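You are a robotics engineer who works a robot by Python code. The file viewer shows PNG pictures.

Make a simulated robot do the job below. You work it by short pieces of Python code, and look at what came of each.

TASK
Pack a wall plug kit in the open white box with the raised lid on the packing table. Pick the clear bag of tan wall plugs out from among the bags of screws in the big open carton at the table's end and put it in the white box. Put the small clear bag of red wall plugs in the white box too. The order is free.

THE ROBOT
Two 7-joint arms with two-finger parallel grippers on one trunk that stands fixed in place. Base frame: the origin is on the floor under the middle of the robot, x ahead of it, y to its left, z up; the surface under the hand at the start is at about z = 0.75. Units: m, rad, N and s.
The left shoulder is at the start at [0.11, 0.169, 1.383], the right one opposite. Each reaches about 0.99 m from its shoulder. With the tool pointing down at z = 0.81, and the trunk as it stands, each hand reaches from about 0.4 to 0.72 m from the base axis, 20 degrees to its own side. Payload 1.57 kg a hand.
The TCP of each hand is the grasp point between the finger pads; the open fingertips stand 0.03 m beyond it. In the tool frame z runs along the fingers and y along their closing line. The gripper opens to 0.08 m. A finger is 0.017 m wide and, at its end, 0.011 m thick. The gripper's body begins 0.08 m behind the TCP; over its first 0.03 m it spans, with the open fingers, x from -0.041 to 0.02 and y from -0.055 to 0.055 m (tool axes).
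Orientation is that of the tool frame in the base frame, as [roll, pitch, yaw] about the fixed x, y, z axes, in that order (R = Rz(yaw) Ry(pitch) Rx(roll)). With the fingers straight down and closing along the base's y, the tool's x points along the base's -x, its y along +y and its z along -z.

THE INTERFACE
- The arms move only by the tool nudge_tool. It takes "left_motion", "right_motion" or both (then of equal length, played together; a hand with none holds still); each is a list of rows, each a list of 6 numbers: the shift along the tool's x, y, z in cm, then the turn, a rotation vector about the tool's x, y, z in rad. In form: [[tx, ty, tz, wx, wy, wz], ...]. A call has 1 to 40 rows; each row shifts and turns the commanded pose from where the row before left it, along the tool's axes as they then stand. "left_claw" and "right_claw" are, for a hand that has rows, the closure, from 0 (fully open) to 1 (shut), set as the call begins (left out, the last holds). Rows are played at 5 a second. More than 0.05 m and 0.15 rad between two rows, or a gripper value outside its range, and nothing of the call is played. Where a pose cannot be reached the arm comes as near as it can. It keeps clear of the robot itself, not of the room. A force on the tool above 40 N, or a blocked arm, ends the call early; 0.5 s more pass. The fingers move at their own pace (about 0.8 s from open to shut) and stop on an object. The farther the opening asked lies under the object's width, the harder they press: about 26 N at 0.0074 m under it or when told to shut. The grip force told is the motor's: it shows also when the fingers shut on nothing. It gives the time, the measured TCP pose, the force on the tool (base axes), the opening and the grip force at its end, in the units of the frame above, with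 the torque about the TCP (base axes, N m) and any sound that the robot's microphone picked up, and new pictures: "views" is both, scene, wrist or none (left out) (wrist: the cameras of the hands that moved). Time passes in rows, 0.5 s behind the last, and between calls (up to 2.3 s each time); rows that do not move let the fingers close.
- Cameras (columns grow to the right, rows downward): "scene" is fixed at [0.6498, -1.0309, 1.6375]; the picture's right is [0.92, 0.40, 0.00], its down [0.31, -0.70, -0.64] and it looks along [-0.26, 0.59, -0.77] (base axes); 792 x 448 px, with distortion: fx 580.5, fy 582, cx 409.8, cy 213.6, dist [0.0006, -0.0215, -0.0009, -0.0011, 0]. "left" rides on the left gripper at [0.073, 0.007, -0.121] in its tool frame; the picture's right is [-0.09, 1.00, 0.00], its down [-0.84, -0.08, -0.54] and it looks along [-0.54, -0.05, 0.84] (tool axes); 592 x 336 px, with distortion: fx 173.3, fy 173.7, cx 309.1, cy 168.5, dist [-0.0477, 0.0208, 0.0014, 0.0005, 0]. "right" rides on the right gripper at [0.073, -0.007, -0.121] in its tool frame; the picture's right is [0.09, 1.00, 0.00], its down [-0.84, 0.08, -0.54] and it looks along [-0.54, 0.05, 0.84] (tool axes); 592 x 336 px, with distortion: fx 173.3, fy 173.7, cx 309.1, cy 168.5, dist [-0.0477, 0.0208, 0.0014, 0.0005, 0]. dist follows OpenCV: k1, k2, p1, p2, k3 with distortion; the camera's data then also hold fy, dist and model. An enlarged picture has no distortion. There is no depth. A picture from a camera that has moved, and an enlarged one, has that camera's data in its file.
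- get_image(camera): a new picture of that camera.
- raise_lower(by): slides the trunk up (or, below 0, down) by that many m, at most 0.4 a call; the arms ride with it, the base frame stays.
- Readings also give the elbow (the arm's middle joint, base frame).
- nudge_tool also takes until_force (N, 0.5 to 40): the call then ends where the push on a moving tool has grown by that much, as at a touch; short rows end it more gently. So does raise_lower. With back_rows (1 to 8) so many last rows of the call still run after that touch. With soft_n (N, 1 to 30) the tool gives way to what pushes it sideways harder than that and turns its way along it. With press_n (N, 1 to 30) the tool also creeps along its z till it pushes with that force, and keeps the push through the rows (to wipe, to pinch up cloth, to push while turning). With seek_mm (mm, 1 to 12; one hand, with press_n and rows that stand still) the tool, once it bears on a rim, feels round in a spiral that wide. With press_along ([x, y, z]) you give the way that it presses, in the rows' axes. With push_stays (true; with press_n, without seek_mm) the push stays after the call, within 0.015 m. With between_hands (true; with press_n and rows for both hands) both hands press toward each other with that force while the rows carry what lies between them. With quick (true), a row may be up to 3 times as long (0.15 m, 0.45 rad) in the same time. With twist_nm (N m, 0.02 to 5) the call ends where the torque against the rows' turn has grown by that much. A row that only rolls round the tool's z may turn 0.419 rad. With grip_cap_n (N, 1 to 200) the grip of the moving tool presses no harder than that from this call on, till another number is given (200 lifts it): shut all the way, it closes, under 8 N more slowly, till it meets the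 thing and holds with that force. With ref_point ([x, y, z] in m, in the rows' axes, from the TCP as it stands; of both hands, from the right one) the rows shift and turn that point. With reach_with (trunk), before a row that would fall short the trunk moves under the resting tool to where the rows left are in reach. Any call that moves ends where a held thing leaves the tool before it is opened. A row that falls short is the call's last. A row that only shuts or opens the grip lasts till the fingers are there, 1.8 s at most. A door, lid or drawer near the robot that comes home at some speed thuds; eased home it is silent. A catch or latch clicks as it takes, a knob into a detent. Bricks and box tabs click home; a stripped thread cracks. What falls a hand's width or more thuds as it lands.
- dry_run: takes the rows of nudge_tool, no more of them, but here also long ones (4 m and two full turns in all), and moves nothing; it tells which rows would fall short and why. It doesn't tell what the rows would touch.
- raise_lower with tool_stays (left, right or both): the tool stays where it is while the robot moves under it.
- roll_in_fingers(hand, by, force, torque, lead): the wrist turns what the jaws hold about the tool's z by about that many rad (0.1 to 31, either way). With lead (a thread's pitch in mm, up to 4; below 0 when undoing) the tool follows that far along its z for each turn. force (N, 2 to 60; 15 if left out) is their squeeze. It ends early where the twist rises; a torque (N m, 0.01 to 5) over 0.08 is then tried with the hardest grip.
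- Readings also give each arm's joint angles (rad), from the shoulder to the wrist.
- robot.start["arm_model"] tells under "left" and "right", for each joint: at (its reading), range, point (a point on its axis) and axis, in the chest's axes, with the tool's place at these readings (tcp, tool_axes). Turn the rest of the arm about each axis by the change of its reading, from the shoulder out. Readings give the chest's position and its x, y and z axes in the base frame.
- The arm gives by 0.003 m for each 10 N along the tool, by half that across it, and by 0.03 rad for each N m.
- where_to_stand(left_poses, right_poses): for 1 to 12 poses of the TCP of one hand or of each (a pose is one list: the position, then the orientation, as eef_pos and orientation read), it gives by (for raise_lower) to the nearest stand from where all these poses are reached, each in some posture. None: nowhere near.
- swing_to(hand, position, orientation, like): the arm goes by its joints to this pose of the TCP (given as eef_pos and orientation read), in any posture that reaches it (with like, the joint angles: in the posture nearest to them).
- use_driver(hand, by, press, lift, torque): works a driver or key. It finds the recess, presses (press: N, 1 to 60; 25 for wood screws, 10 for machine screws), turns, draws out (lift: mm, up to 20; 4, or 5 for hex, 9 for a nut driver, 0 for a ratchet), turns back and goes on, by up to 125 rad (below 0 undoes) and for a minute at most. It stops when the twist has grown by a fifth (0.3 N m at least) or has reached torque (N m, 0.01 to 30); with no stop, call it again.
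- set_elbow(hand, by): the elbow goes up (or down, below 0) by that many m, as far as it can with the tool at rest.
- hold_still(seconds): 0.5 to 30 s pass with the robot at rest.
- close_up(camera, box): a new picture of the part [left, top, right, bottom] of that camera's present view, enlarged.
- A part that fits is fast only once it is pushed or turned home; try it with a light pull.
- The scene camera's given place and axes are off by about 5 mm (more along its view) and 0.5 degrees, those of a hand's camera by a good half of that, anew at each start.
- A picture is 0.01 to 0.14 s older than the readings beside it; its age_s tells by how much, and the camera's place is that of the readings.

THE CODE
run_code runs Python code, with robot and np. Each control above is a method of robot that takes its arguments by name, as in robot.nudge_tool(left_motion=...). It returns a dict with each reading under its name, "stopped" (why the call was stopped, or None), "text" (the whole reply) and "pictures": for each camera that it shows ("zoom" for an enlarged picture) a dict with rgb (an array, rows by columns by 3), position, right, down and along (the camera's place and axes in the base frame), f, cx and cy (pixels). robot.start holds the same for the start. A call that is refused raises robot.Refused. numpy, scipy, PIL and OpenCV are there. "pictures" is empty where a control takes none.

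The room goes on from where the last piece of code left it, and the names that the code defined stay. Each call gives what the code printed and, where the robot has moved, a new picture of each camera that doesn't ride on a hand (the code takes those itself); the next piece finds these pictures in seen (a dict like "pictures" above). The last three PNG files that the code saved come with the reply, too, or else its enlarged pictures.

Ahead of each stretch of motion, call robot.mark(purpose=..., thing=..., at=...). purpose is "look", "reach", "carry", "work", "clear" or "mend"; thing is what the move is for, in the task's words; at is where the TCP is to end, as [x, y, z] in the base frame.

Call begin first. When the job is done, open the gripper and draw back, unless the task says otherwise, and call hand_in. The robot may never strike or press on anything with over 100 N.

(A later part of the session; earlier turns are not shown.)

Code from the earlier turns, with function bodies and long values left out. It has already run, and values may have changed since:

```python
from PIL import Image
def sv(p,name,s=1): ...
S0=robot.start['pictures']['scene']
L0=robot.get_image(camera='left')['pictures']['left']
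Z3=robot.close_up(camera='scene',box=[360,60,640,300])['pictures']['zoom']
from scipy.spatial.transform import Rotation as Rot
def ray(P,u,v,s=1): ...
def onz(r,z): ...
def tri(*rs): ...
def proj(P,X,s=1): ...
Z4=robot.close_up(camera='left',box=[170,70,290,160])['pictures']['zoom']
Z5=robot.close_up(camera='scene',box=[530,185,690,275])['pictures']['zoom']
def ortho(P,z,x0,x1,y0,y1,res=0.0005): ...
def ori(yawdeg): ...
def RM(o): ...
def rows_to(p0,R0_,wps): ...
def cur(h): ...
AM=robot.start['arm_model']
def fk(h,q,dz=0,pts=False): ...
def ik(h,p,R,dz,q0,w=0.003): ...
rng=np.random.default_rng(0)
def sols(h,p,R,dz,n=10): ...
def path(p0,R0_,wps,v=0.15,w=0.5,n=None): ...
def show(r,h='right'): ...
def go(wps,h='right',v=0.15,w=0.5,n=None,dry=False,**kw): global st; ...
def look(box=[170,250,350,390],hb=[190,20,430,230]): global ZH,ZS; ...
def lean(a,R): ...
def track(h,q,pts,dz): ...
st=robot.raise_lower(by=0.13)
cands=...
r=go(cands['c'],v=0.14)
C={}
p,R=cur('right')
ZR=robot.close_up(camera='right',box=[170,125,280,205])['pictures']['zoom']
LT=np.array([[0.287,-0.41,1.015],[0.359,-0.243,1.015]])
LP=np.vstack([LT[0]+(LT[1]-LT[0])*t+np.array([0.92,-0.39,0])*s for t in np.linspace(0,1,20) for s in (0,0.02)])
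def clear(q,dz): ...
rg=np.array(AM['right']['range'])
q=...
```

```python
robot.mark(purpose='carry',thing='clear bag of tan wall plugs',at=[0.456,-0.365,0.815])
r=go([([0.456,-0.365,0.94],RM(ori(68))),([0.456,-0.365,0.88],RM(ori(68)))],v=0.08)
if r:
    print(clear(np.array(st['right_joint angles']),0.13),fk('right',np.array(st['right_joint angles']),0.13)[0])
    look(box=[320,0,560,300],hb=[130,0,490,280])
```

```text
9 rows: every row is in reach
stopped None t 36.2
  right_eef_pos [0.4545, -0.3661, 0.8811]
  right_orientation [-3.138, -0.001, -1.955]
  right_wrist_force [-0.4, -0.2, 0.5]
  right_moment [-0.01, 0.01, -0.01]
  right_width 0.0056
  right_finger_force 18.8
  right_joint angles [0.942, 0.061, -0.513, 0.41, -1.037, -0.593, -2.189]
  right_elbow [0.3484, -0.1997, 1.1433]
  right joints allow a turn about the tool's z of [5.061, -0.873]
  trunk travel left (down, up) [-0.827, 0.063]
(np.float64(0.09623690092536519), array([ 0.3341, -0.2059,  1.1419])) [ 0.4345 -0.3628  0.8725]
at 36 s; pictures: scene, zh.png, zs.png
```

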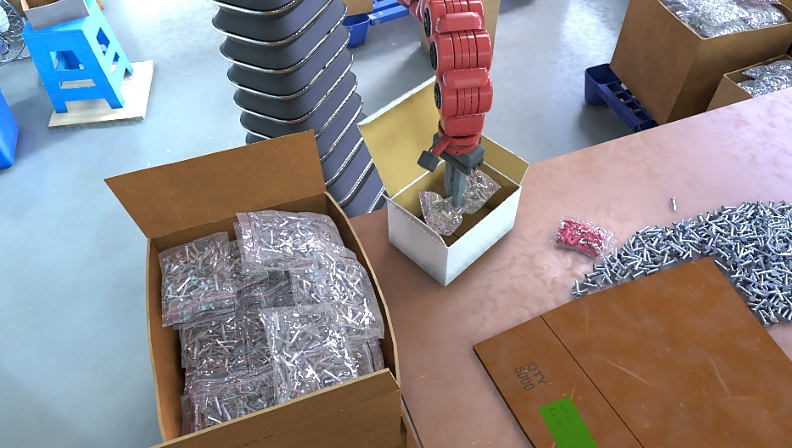

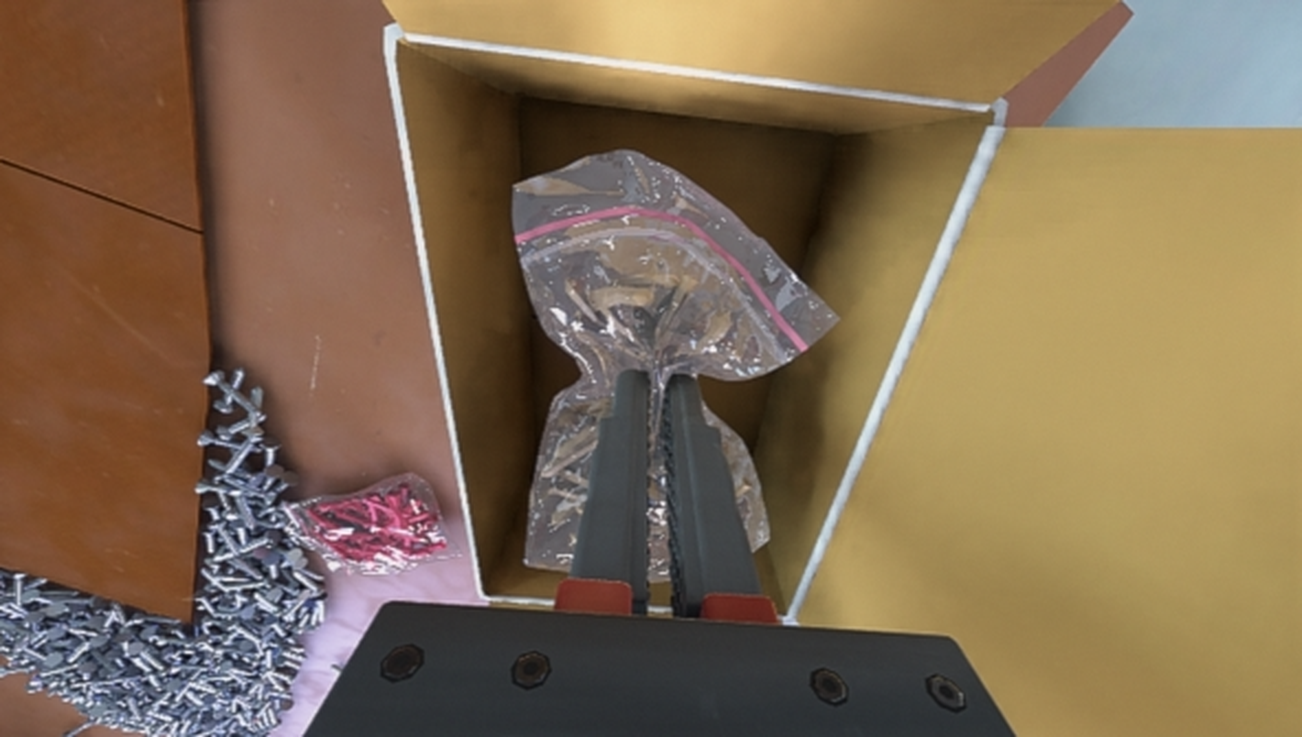

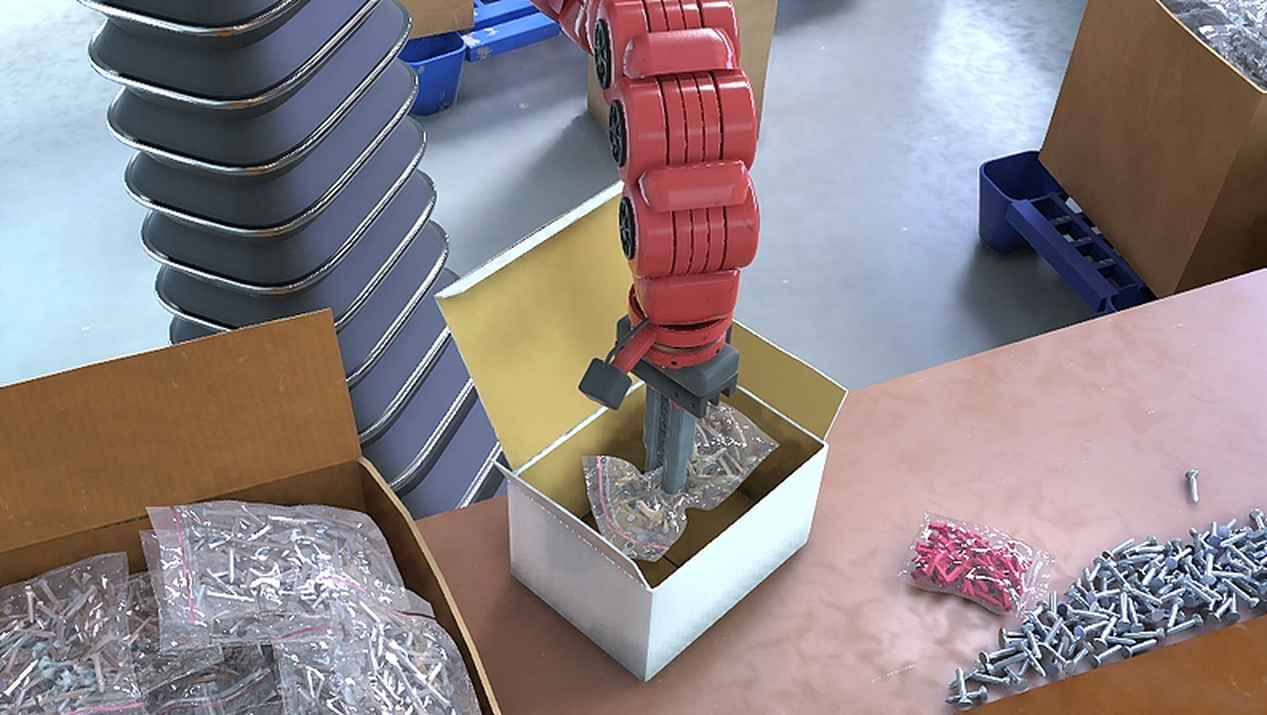

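```python
robot.mark(purpose='carry',thing='clear bag of tan wall plugs',at=[0.454,-0.365,0.812])
r=go([([0.454,-0.365,0.812],RM(ori(68)))],v=0.04,until_force=4)
if r:
    print(clear(np.array(st['right_joint angles']),0.13),fk('right',np.array(st['right_joint angles']),0.13)[0])
    look(box=[320,0,560,300],hb=[130,0,490,280])
for n,a,b,c in [('A',(253,232),(549,168),(837,466)),('B',(163,462),(347,178),(730,241)),('zipC',(642,370),(624,427),(552,520)),('zipD',(574,590),(443,436),(415,319))]:
    print(n,tri(ray(Z5,*a,1.6),ray(Z4,*b,2),ray(ZR,*c,2)),tri(ray(Z4,*b,2),ray(ZR,*c,2)))
```

```text
11 rows: every row is in reach
stopped None t 40.2
  right_eef_pos [0.4525, -0.3642, 0.8111]
  right_orientation [-3.141, -0.003, -1.955]
  right_wrist_force [-0.2, 0.0, -0.5]
  right_moment [-0.02, 0.01, 0.01]
  right_width 0.0056
  right_finger_force 19.9
  right_joint angles [1.124, 0.044, -0.48, 0.326, -0.948, -0.515, -2.093]
  right_elbow [0.3333, -0.2129, 1.1096]
  right joints allow a turn about the tool's z of [5.061, -0.873]
  trunk travel left (down, up) [-0.827, 0.063]
(np.float64(0.06804817633106705), array([ 0.3126, -0.241 ,  1.1258])) [ 0.4151 -0.3719  0.8139]
A (array([ 0.638 , -0.2353,  0.7629]), [0.0083, 0.0051, 0.0037]) (array([ 0.6423, -0.2332,  0.7635]), [0.0005, 0.0005])
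B (array([ 0.6349, -0.3124,  0.759 ]), [0.0071, 0.0049, 0.0027]) (array([ 0.6386, -0.3108,  0.7592]), [0.0012, 0.0012])
zipC (array([ 0.7353, -0.2402,  0.7625]), [0.0079, 0.0056, 0.0026]) (array([ 0.7402, -0.2385,  0.7619]), [0.0008, 0.0008])
zipD (array([ 0.7325, -0.3151,  0.7632]), [0.0065, 0.0051, 0.0017]) (array([ 0.7374, -0.3146,  0.7611]), [0.0007, 0.0007])
at 40 s; pictures: scene, zh.png, zs.png
```

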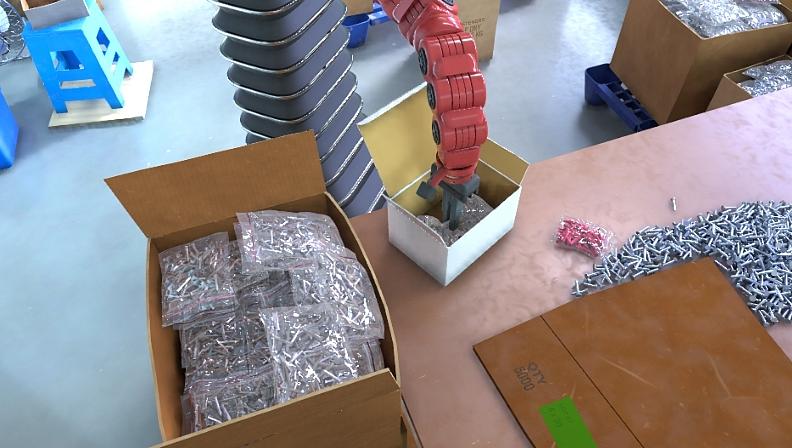

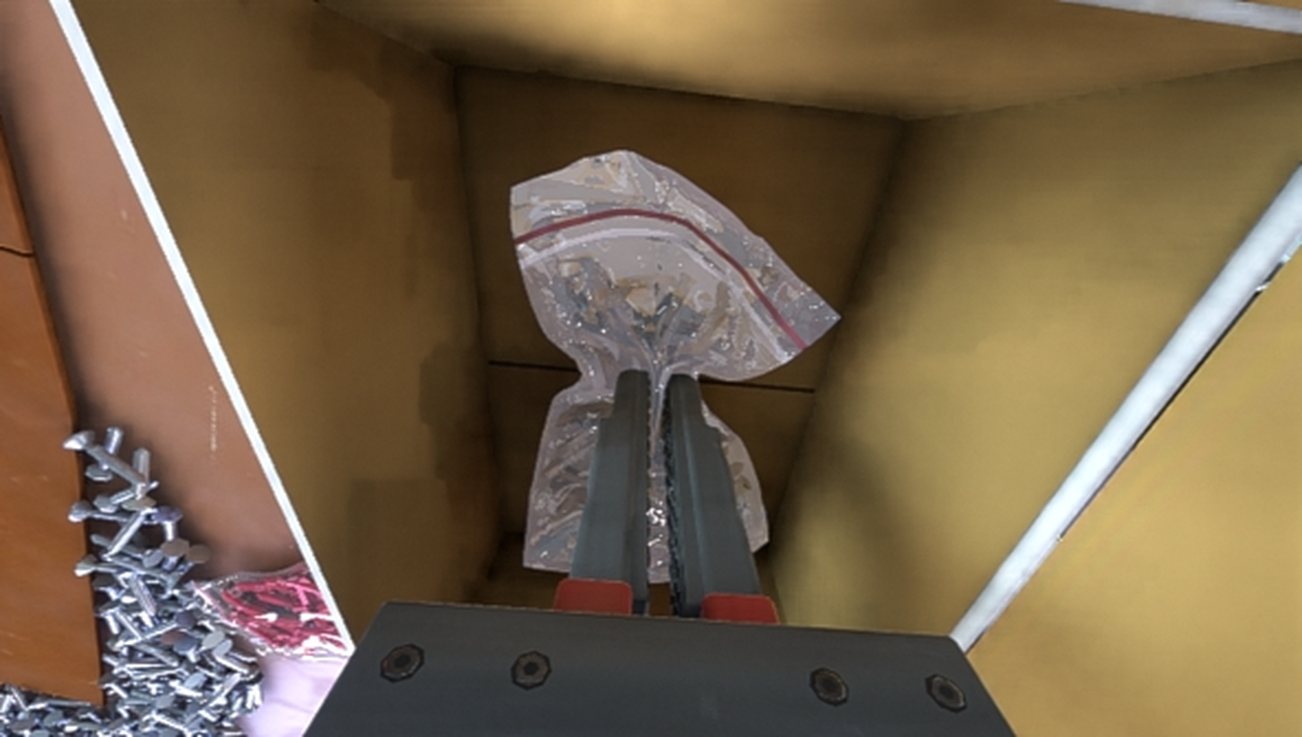

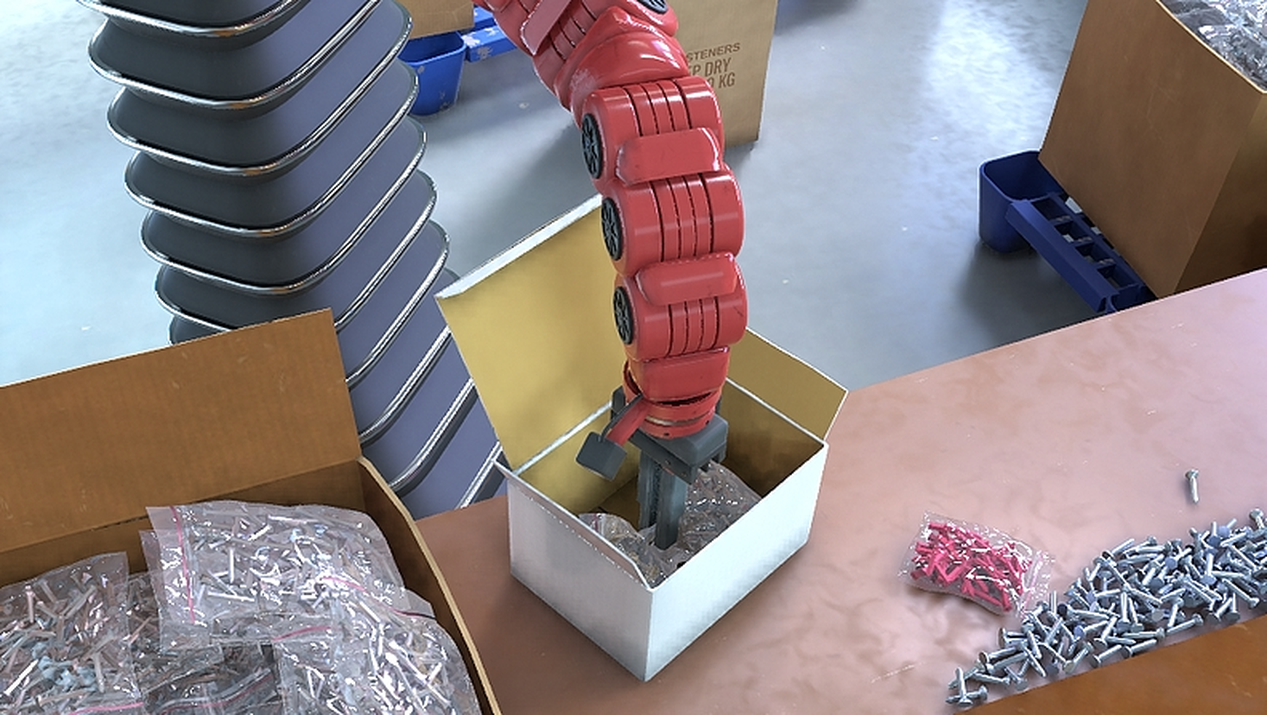

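```python
Rr=RM(ori(-10))*Rot.from_rotvec([0,-0.06,0]);print(Rr.apply([0,0,1]))
up=[([0.454,-0.364,0.92],RM(ori(68))),([0.50,-0.35,0.965],RM(ori(58)))]
pre=[0.685,-0.275,0.975]
rows=rows_to(*cur('right'),path(*cur('right'),up+[(pre,Rr),([0.685,-0.275,0.942],Rr)],0.13))
d=robot.dry_run(right_motion=rows)['text'];print(d)
if 'short' not in d:
    robot.mark(purpose='clear',thing='clear bag of tan wall plugs',at=[0.454,-0.364,0.93])
    st=robot.nudge_tool(right_motion=[[0]*6],right_claw=0.3);show(st)
    r=go([([0.455,-0.364,0.93],RM(ori(68)))],v=0.1)
    look(box=[320,0,560,300],hb=[130,0,490,280])
```

```text
[ 0.0591 -0.0104 -0.9982]
every row is in reach
stopped None t 41.5
  right_eef_pos [0.4524, -0.3636, 0.811]
  right_orientation [3.137, -0.003, -1.954]
  right_wrist_force [0.6, -0.3, 0.6]
  right_mean force [0.21, 0.17, -0.4]
  right_moment [0.01, -0.01, 0.0]
  right_width 0.056
  right_finger_force 0.0
  right_joint angles [1.124, 0.045, -0.48, 0.325, -0.948, -0.517, -2.087]
  right_elbow [0.3344, -0.2111, 1.109]
  right joints allow a turn about the tool's z of [5.061, -0.873]
  trunk travel left (down, up) [-0.827, 0.063]
8 rows: every row is in reach
stopped None t 44.1
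  right_eef_pos [0.4581, -0.3647, 0.9296]
  right_orientation [3.141, 0.001, -1.955]
  right_wrist_force [-0.8, -0.4, 0.0]
  right_moment [0.0, 0.01, 0.01]
  right_width 0.056
  right_finger_force 0.1
  right_joint angles [0.855, 0.086, -0.546, 0.447, -1.148, -0.641, -2.243]
  right_elbow [0.357, -0.1938, 1.1684]
  right joints allow a turn about the tool's z of [5.236, -0.698]
  trunk travel left (down, up) [-0.827, 0.063]
at 44 s; pictures: scene, zh.png, zs.png
```

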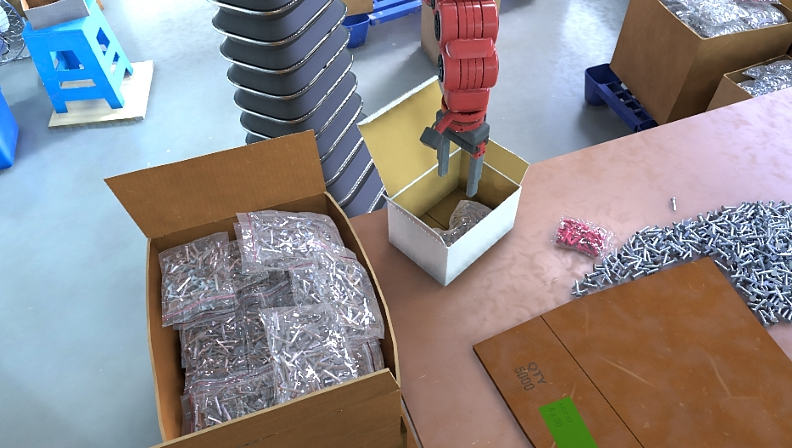

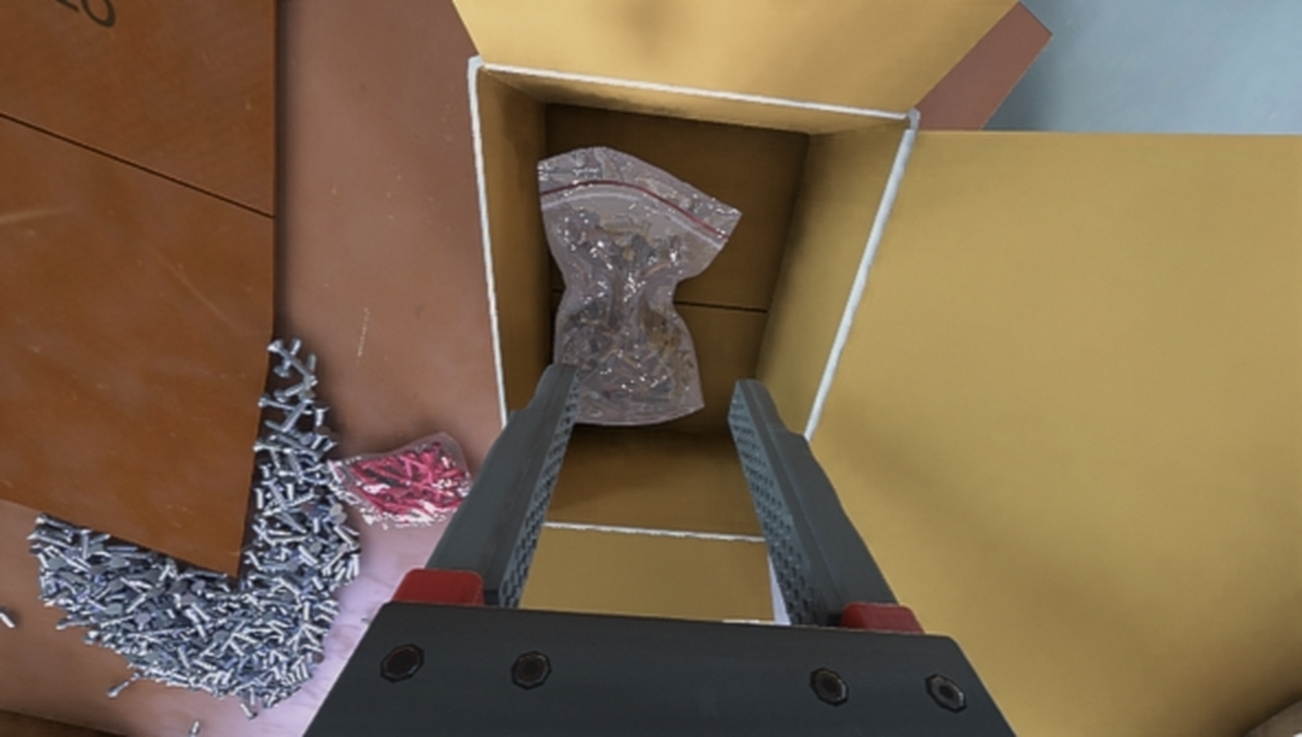

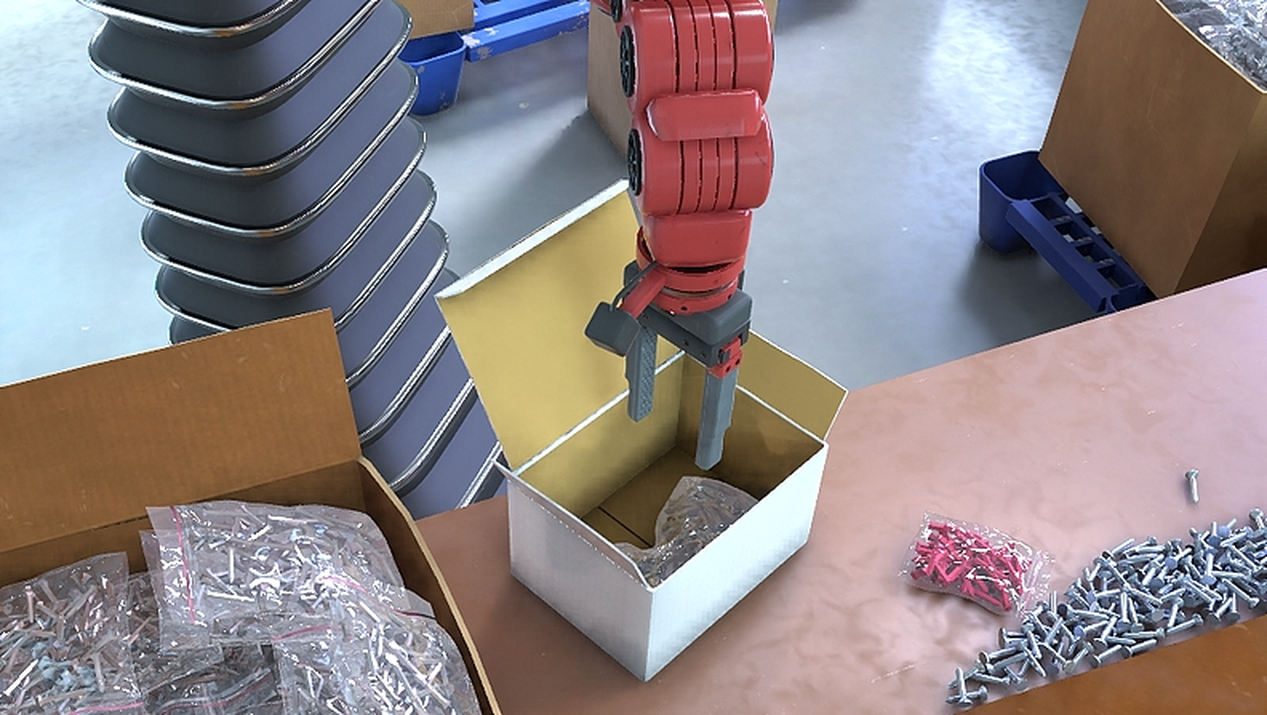

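```python
robot.mark(purpose='reach',thing='small clear bag of red wall plugs',at=pre)
r=go([([0.50,-0.355,0.972],RM(ori(58))),(pre,Rr)],v=0.14,w=0.6,right_claw=0.0)
if r:
    look(box=[340,0,660,300],hb=[190,0,430,230])
    R3=robot.get_image(camera='right')['pictures']['right'];sv(R3,'r1.png',2)
```

```text
15 rows: every row is in reach
stopped None t 48.3
  right_eef_pos [0.6834, -0.2746, 0.9768]
  right_orientation [-3.14, 0.062, 2.962]
  right_wrist_force [0.3, -0.5, -0.2]
  right_moment [0.02, 0.0, 0.01]
  right_width 0.0798
  right_finger_force 0.1
  right_joint angles [0.688, 0.368, -0.351, 0.134, -0.307, -0.557, 0.087]
  right_elbow [0.47, -0.2521, 1.2458]
  right joints allow a turn about the tool's z of [2.967, -3.142]
  trunk travel left (down, up) [-0.827, 0.063]
at 48 s; pictures: scene, zh.png, zs.png, r1.png
```

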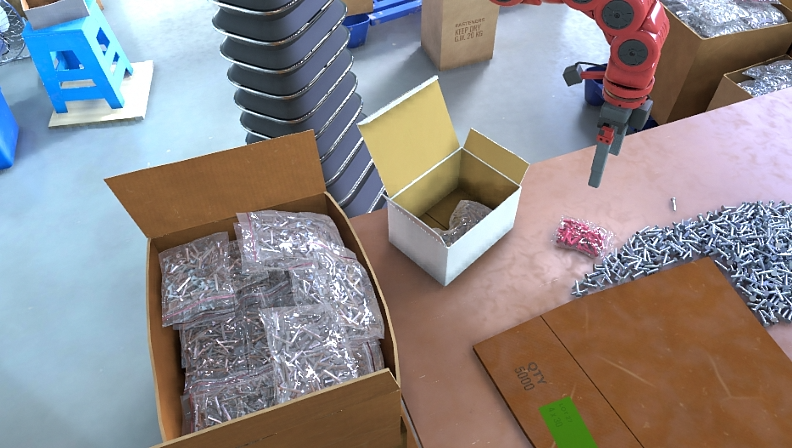

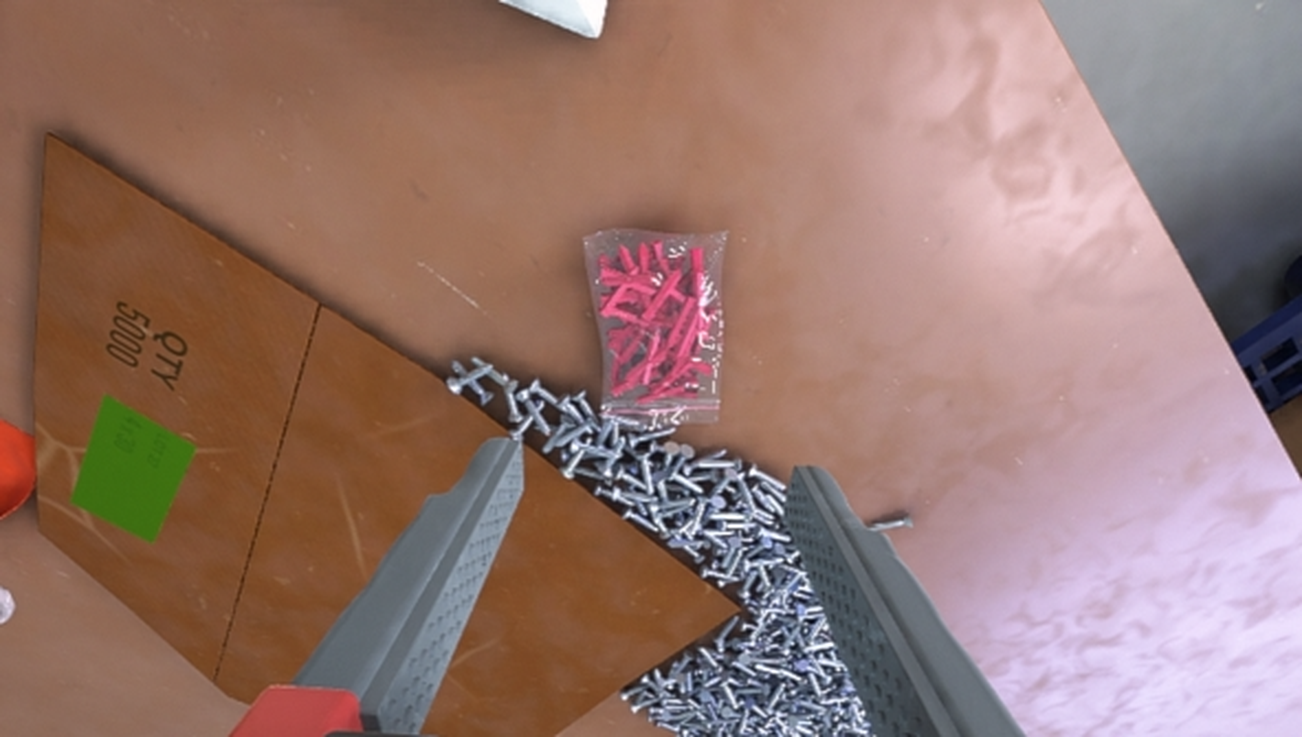

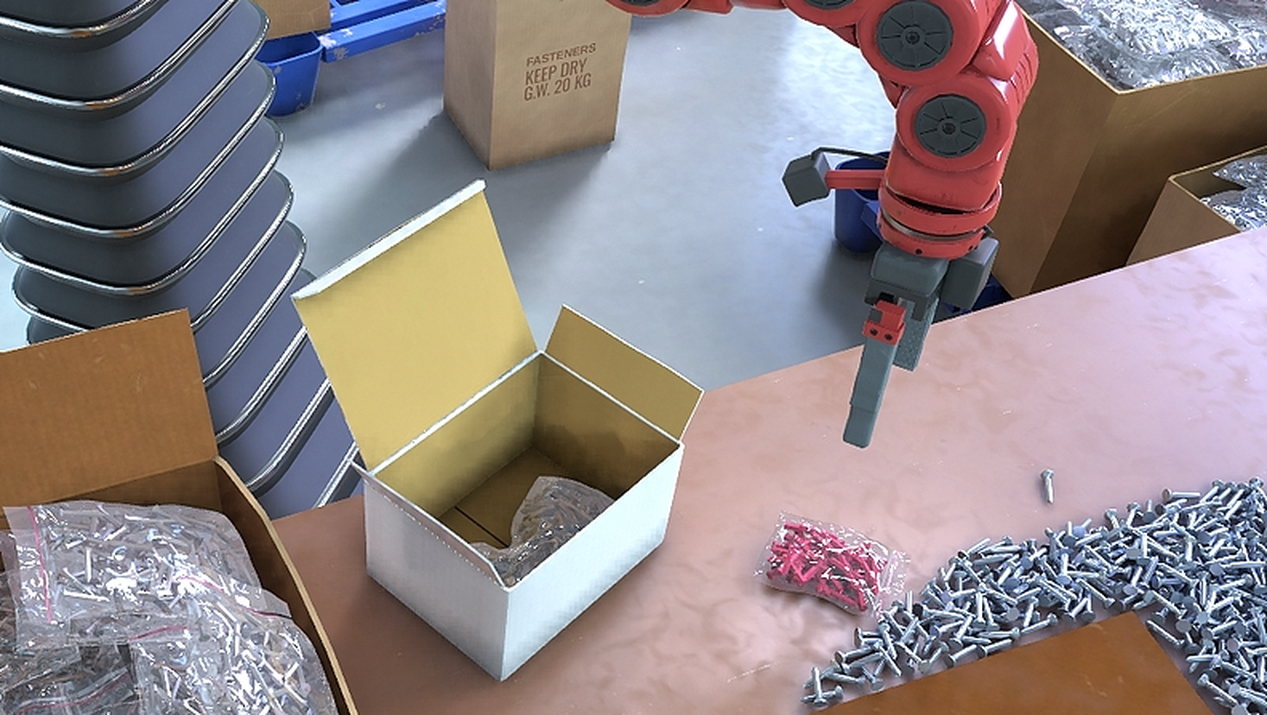

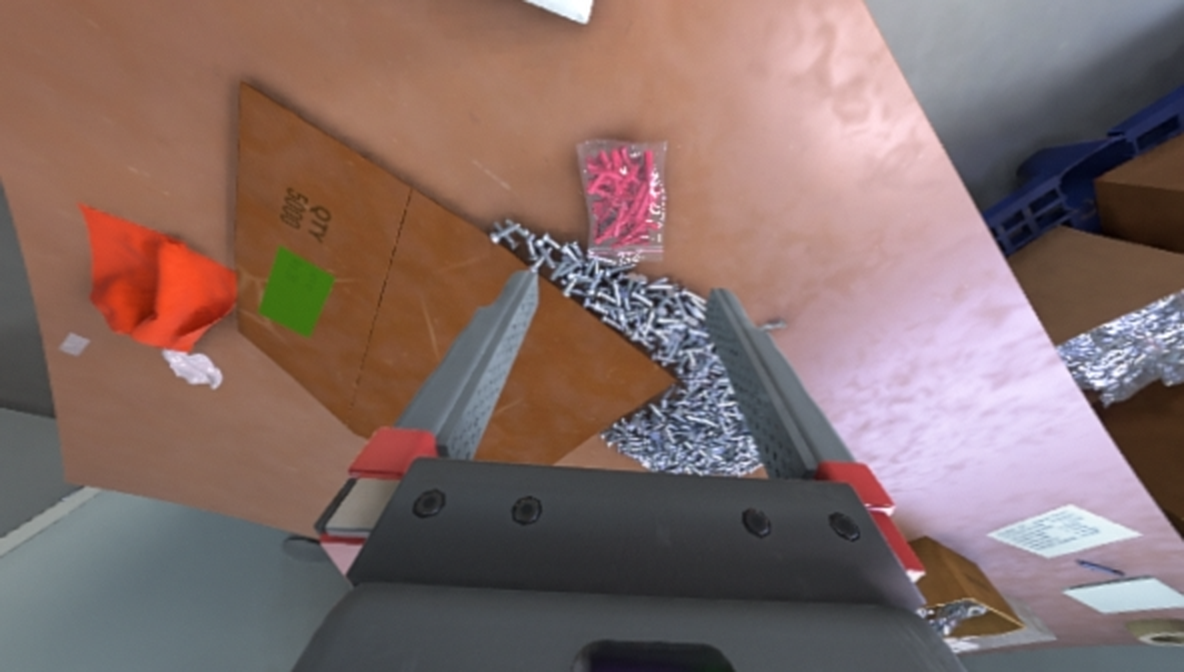

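```python
def chain(q,dz):
    p=np.array([0.1105,-0.1697,1.3833+dz]);R=Rot.from_rotvec([0,0,-q[0]]);P=[p]
    def step(L):
        nonlocal p
        p=p+R.apply([0,0,-L]);P.append(p)
    step(0.0845)
    for i in range(3): R=R*Rot.from_rotvec([0,-q[1],0]);step(0.058)
    for i in range(2): R=R*Rot.from_rotvec([-q[2],0,0]);step(0.058)
    for i in range(4): R=R*Rot.from_rotvec([0,-q[3],0]);step(0.058)
    R=R*Rot.from_rotvec([0,0,-q[4]]);step(0.05)
    for i in range(3): R=R*Rot.from_rotvec([0,-q[5],0]);step(0.06)
    step(0.158)
    return np.array(P)
for q,dz,el,t in [(AM['right']['at'],0,robot.start['right_elbow'],robot.start['right_eef_pos']),([1.124,0.044,-0.48,0.326,-0.948,-0.515,-2.093],0.13,[0.3333,-0.2129,1.1096],[0.4525,-0.3642,0.8111]),(st['right_joint angles'],0.13,st['right_elbow'],st['right_eef_pos'])]:
    P=chain(q,dz);print(P[9]-el,P[-1]-t)
def clear2(q,dz):
    P=chain(q,dz);A=np.vstack([P[i]+(P[i+1]-P[i])*t for i in range(len(P)-1) for t in np.linspace(0,1,5)])
    D=np.linalg.norm(A[:,None]-LP[None],axis=2);return D.min().round(3),A[D.min(1).argmin()]
print('inbox',clear2([1.124,0.044,-0.48,0.326,-0.948,-0.515,-2.093],0.13))
for dz in (0.03,0,-0.03,-0.06): print(dz,clear2(st['right_joint angles'],dz))
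for n,uv in dict(A=(727,231),B=(584,236),C=(719,423),D=(603,421)).items(): print(n,onz(ray(ZH,*uv,2.2),0.761))
print('corner',onz(ray(ZH,599,38,2.2),0.752))
print('flap',tri(ray(ZS,704,391,1.6),ray(L0,299,119,2)))
print('bottom',tri(ray(ZS,664,541,1.6),ray(L0,384,118,2)))
for z in (1.0,1.015): print(onz(ray(ZS,483,181,1.6),z),onz(ray(ZS,292,296,1.6),z))
```

```text
[0.0047 0.0012 0.0014] [ 0.0001 -0.0012 -0.0032]
[ 0.0022 -0.0015 -0.0005] [ 0.0001  0.0004 -0.0053]
[ 0.0034 -0.0022 -0.0011] [-0.001  -0.0012 -0.0043]
inbox (np.float64(0.093), array([ 0.3713, -0.26  ,  1.1078]))
0.03 (np.float64(0.131), array([ 0.3867, -0.251 ,  1.1456]))
0 (np.float64(0.101), array([ 0.3867, -0.251 ,  1.1156]))
-0.03 (np.float64(0.071), array([ 0.3867, -0.251 ,  1.0856]))
-0.06 (np.float64(0.042), array([ 0.3867, -0.251 ,  1.0556]))
A [ 0.6428 -0.2299  0.761 ]
B [ 0.6385 -0.3066  0.761 ]
C [ 0.7524 -0.2355  0.761 ]
D [ 0.7446 -0.311   0.761 ]
corner [ 0.5602 -0.2879  0.752 ]
flap (array([ 0.5578, -0.2788,  0.9063]), [0.0051, 0.0051])
bottom (array([ 0.5547, -0.2962,  0.7468]), [0.0049, 0.0049])
[ 0.3514 -0.2266  1.    ] [ 0.2789 -0.3995  1.    ]
[ 0.3584 -0.2455  1.015 ] [ 0.2876 -0.4144  1.015 ]
at 48 s; pictures: none, as the robot has not moved
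```

```python
p,R=cur('right')
for uv in [(782,177),(794,207),(793,160)]:
    o,d=ray(ZS,*uv,1.6);ol=R.inv().apply(o-p);dl=R.inv().apply(d)
    print([ol+dl*(y-ol[1])/dl[1] for y in (-0.02,-0.007,0.006)])
print(proj(ZS,ZH['position'],1.6),proj(ZS,p+R.apply([0,-0.05,0.03]),1.6))
for ln in (0.06,0.1):
  for z in (0.913,0.923,0.933):
    Rq=RM(ori(-16))*Rot.from_rotvec([0,-ln,0]);print(ln,z,end=' ')
    go([([0.687,-0.272,z],Rq)],v=0.05,dry=True)
```

```text
[array([ 0.1031, -0.02  , -0.1308]), array([ 0.1075, -0.007 , -0.1215]), array([ 0.1119,  0.006 , -0.1122])]
[array([ 0.092 , -0.02  , -0.1119]), array([ 0.0962, -0.007 , -0.1023]), array([ 0.1004,  0.006 , -0.0927])]
[array([ 0.098 , -0.02  , -0.1451]), array([ 0.1023, -0.007 , -0.136 ]), array([ 0.1066,  0.006 , -0.127 ])]
[[833.0316 192.2532]] [[871.5199 444.4979]]
0.06 0.913 8 rows: every row is in reach
0.06 0.923 7 rows: every row is in reach
0.06 0.933 6 rows: every row is in reach
0.1 0.913 8 rows: every row is in reach
0.1 0.923 7 rows: every row is in reach
0.1 0.933 6 rows: every row is in reach
at 48 s; pictures: scene
```

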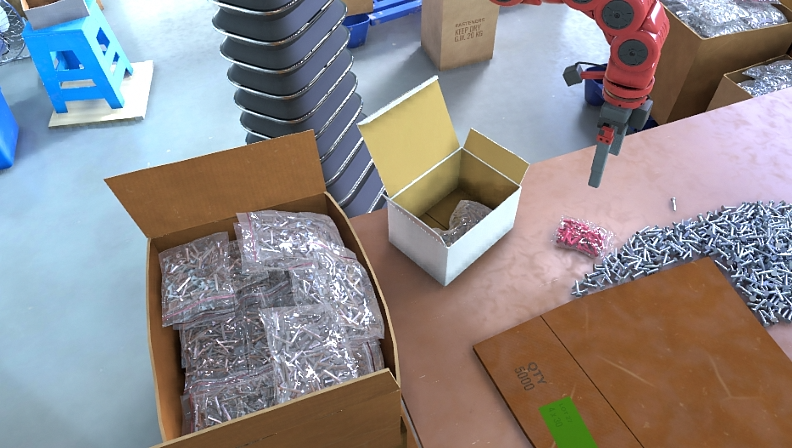

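```python
Rq=RM(ori(-16))*Rot.from_rotvec([0,-0.04,0]);tgt=[0.688,-0.272,0.783]
robot.mark(purpose='reach',thing='small clear bag of red wall plugs',at=tgt)
st=robot.raise_lower(by=-0.135);show(st)
if not st['stopped']:
    r=go([([0.688,-0.272,0.812],Rq),(tgt,Rq)],v=0.03,w=0.2,until_force=4)
look(box=[340,0,660,300],hb=[190,20,430,230])
```

```text
stopped None t 50.6
  right_eef_pos [0.6845, -0.2752, 0.8421]
  right_orientation [-3.14, 0.062, 2.962]
  right_wrist_force [-0.5, -0.7, 0.2]
  right_moment [0.01, 0.0, -0.03]
  right_width 0.0798
  right_finger_force 0.1
  right_joint angles [0.691, 0.37, -0.353, 0.131, -0.304, -0.553, 0.091]
  right_elbow [0.4731, -0.2535, 1.1119]
  trunk travel left (down, up) [-0.692, 0.198]
12 rows: every row is in reach
stopped None t 53.7
  right_eef_pos [0.6879, -0.2712, 0.7805]
  right_orientation [3.141, 0.037, 2.863]
  right_wrist_force [0.3, 0.2, 2.1]
  right_moment [-0.06, 0.05, -0.01]
  right_width 0.0797
  right_finger_force 0.0
  right_joint angles [0.429, 0.426, -0.168, 0.014, -0.105, -0.436, 0.192]
  right_elbow [0.4969, -0.2529, 1.1104]
  right joints allow a turn about the tool's z of [2.967, -3.142]
  trunk travel left (down, up) [-0.692, 0.198]
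at 55 s; pictures: scene, zh.png, zs.png
```

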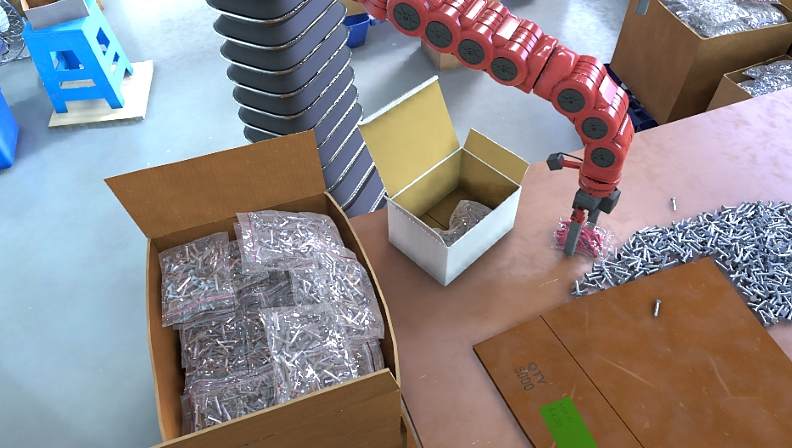

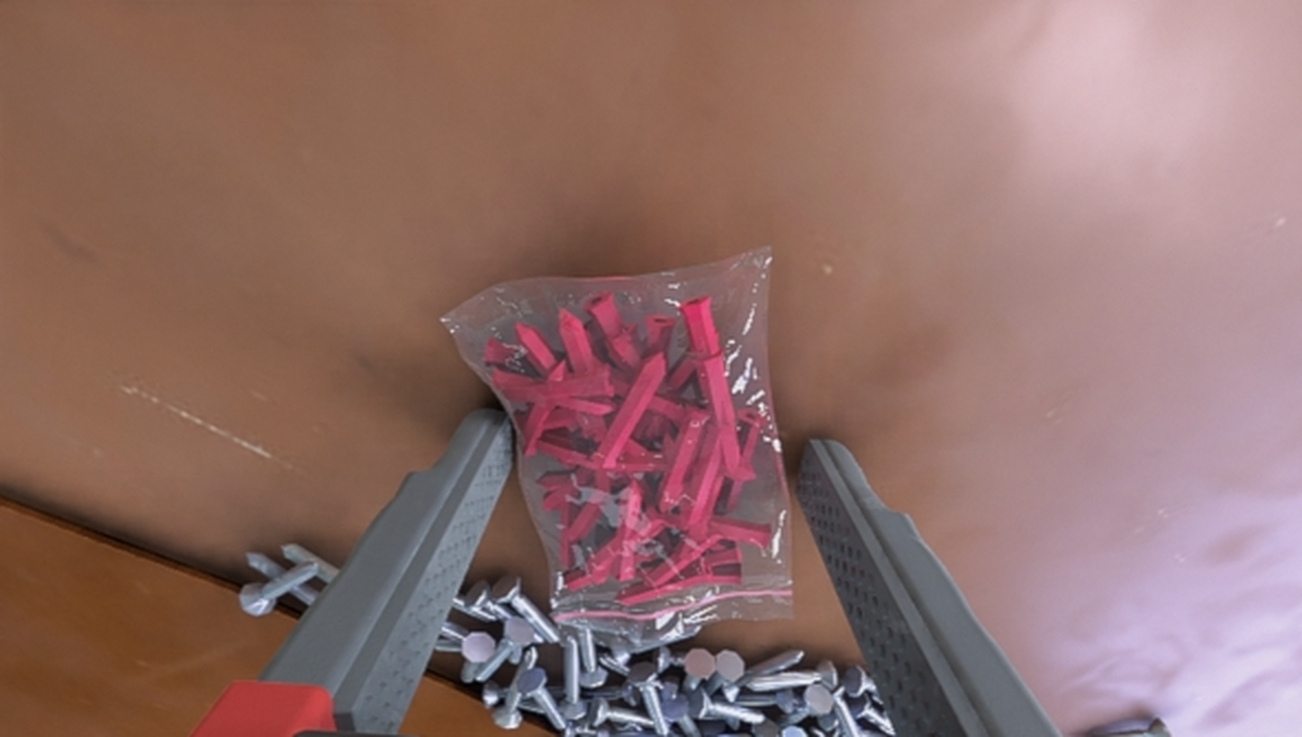

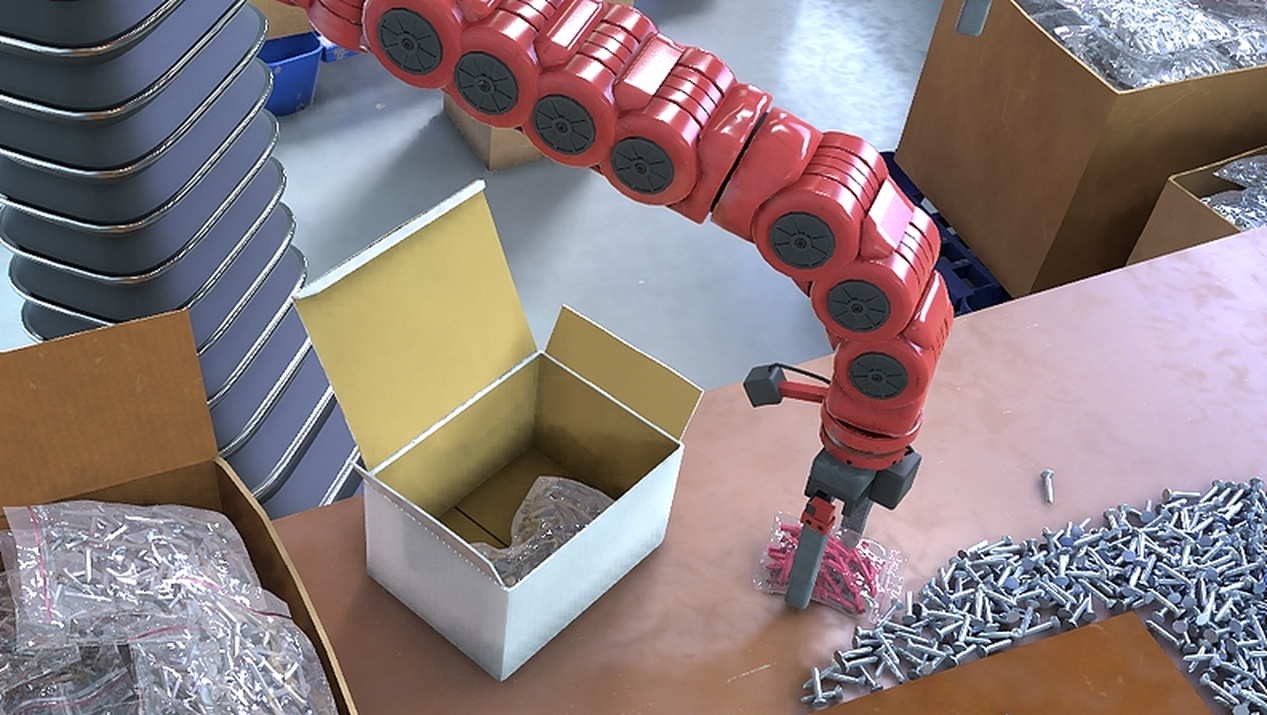

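```python
L1=robot.get_image(camera='left')['pictures']['left']
Image.fromarray(np.vstack([L0['rgb'][60:260,60:400],L1['rgb'][60:260,60:400]])).resize((1020,1200),Image.LANCZOS).save('l1.png')
S2=robot.get_image(camera='scene')['pictures']['scene']
Image.fromarray(np.vstack([S0['rgb'][170:380,460:792],S2['rgb'][170:380,460:792]])).resize((996,1260),Image.LANCZOS).save('s2.png')
Z14=robot.close_up(camera='scene',box=[530,185,690,275])['pictures']['zoom']
Image.fromarray(np.vstack([Z5['rgb'],Z14['rgb']])).resize((1188,1341),Image.LANCZOS).save('z14.png')
print(onz(ray(S2,657,307),0.76))
print(st['text'])
```

```text
[ 0.8343 -0.3778  0.76  ]
t: 53.7
left_eef_pos: [0.664, -0.0019, 1.1344]
left_orientation: [3.141, -0.002, -3.141]
left_wrist_force: [0.8, -0.4, 0.1]
left_moment: [-0.01, -0.01, 0.01]
left_width: 0.0801
left_finger_force: 0.1
left_joint angles: [0.222, 0.642, -0.328, 0.058, 0.246, -0.693, 0.525]
left_elbow: [0.495, 0.0919, 1.3531]
right_eef_pos: [0.6879, -0.2712, 0.7805]
right_orientation: [3.141, 0.037, 2.863]
right_wrist_force: [0.3, 0.2, 2.1]
right_moment: [-0.06, 0.05, -0.01]
right_width: 0.0797
right_finger_force: 0.0
right_joint angles: [0.429, 0.426, -0.168, 0.014, -0.105, -0.436, 0.192]
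right_elbow: [0.4969, -0.2529, 1.1104]
right joints allow a turn about the tool's z of: [2.967, -3.142]
trunk travel left (down, up): [-0.692, 0.198]
chest position: [0.0048, -0.0006, 1.2926]
chest axes: [[1.0, -0.0001, -0.0034], [0.0001, 1.0, 0.0004], [0.0034, -0.0004, 1.0]]
at 59 s; pictures: l1.png, s2.png, z14.png
```

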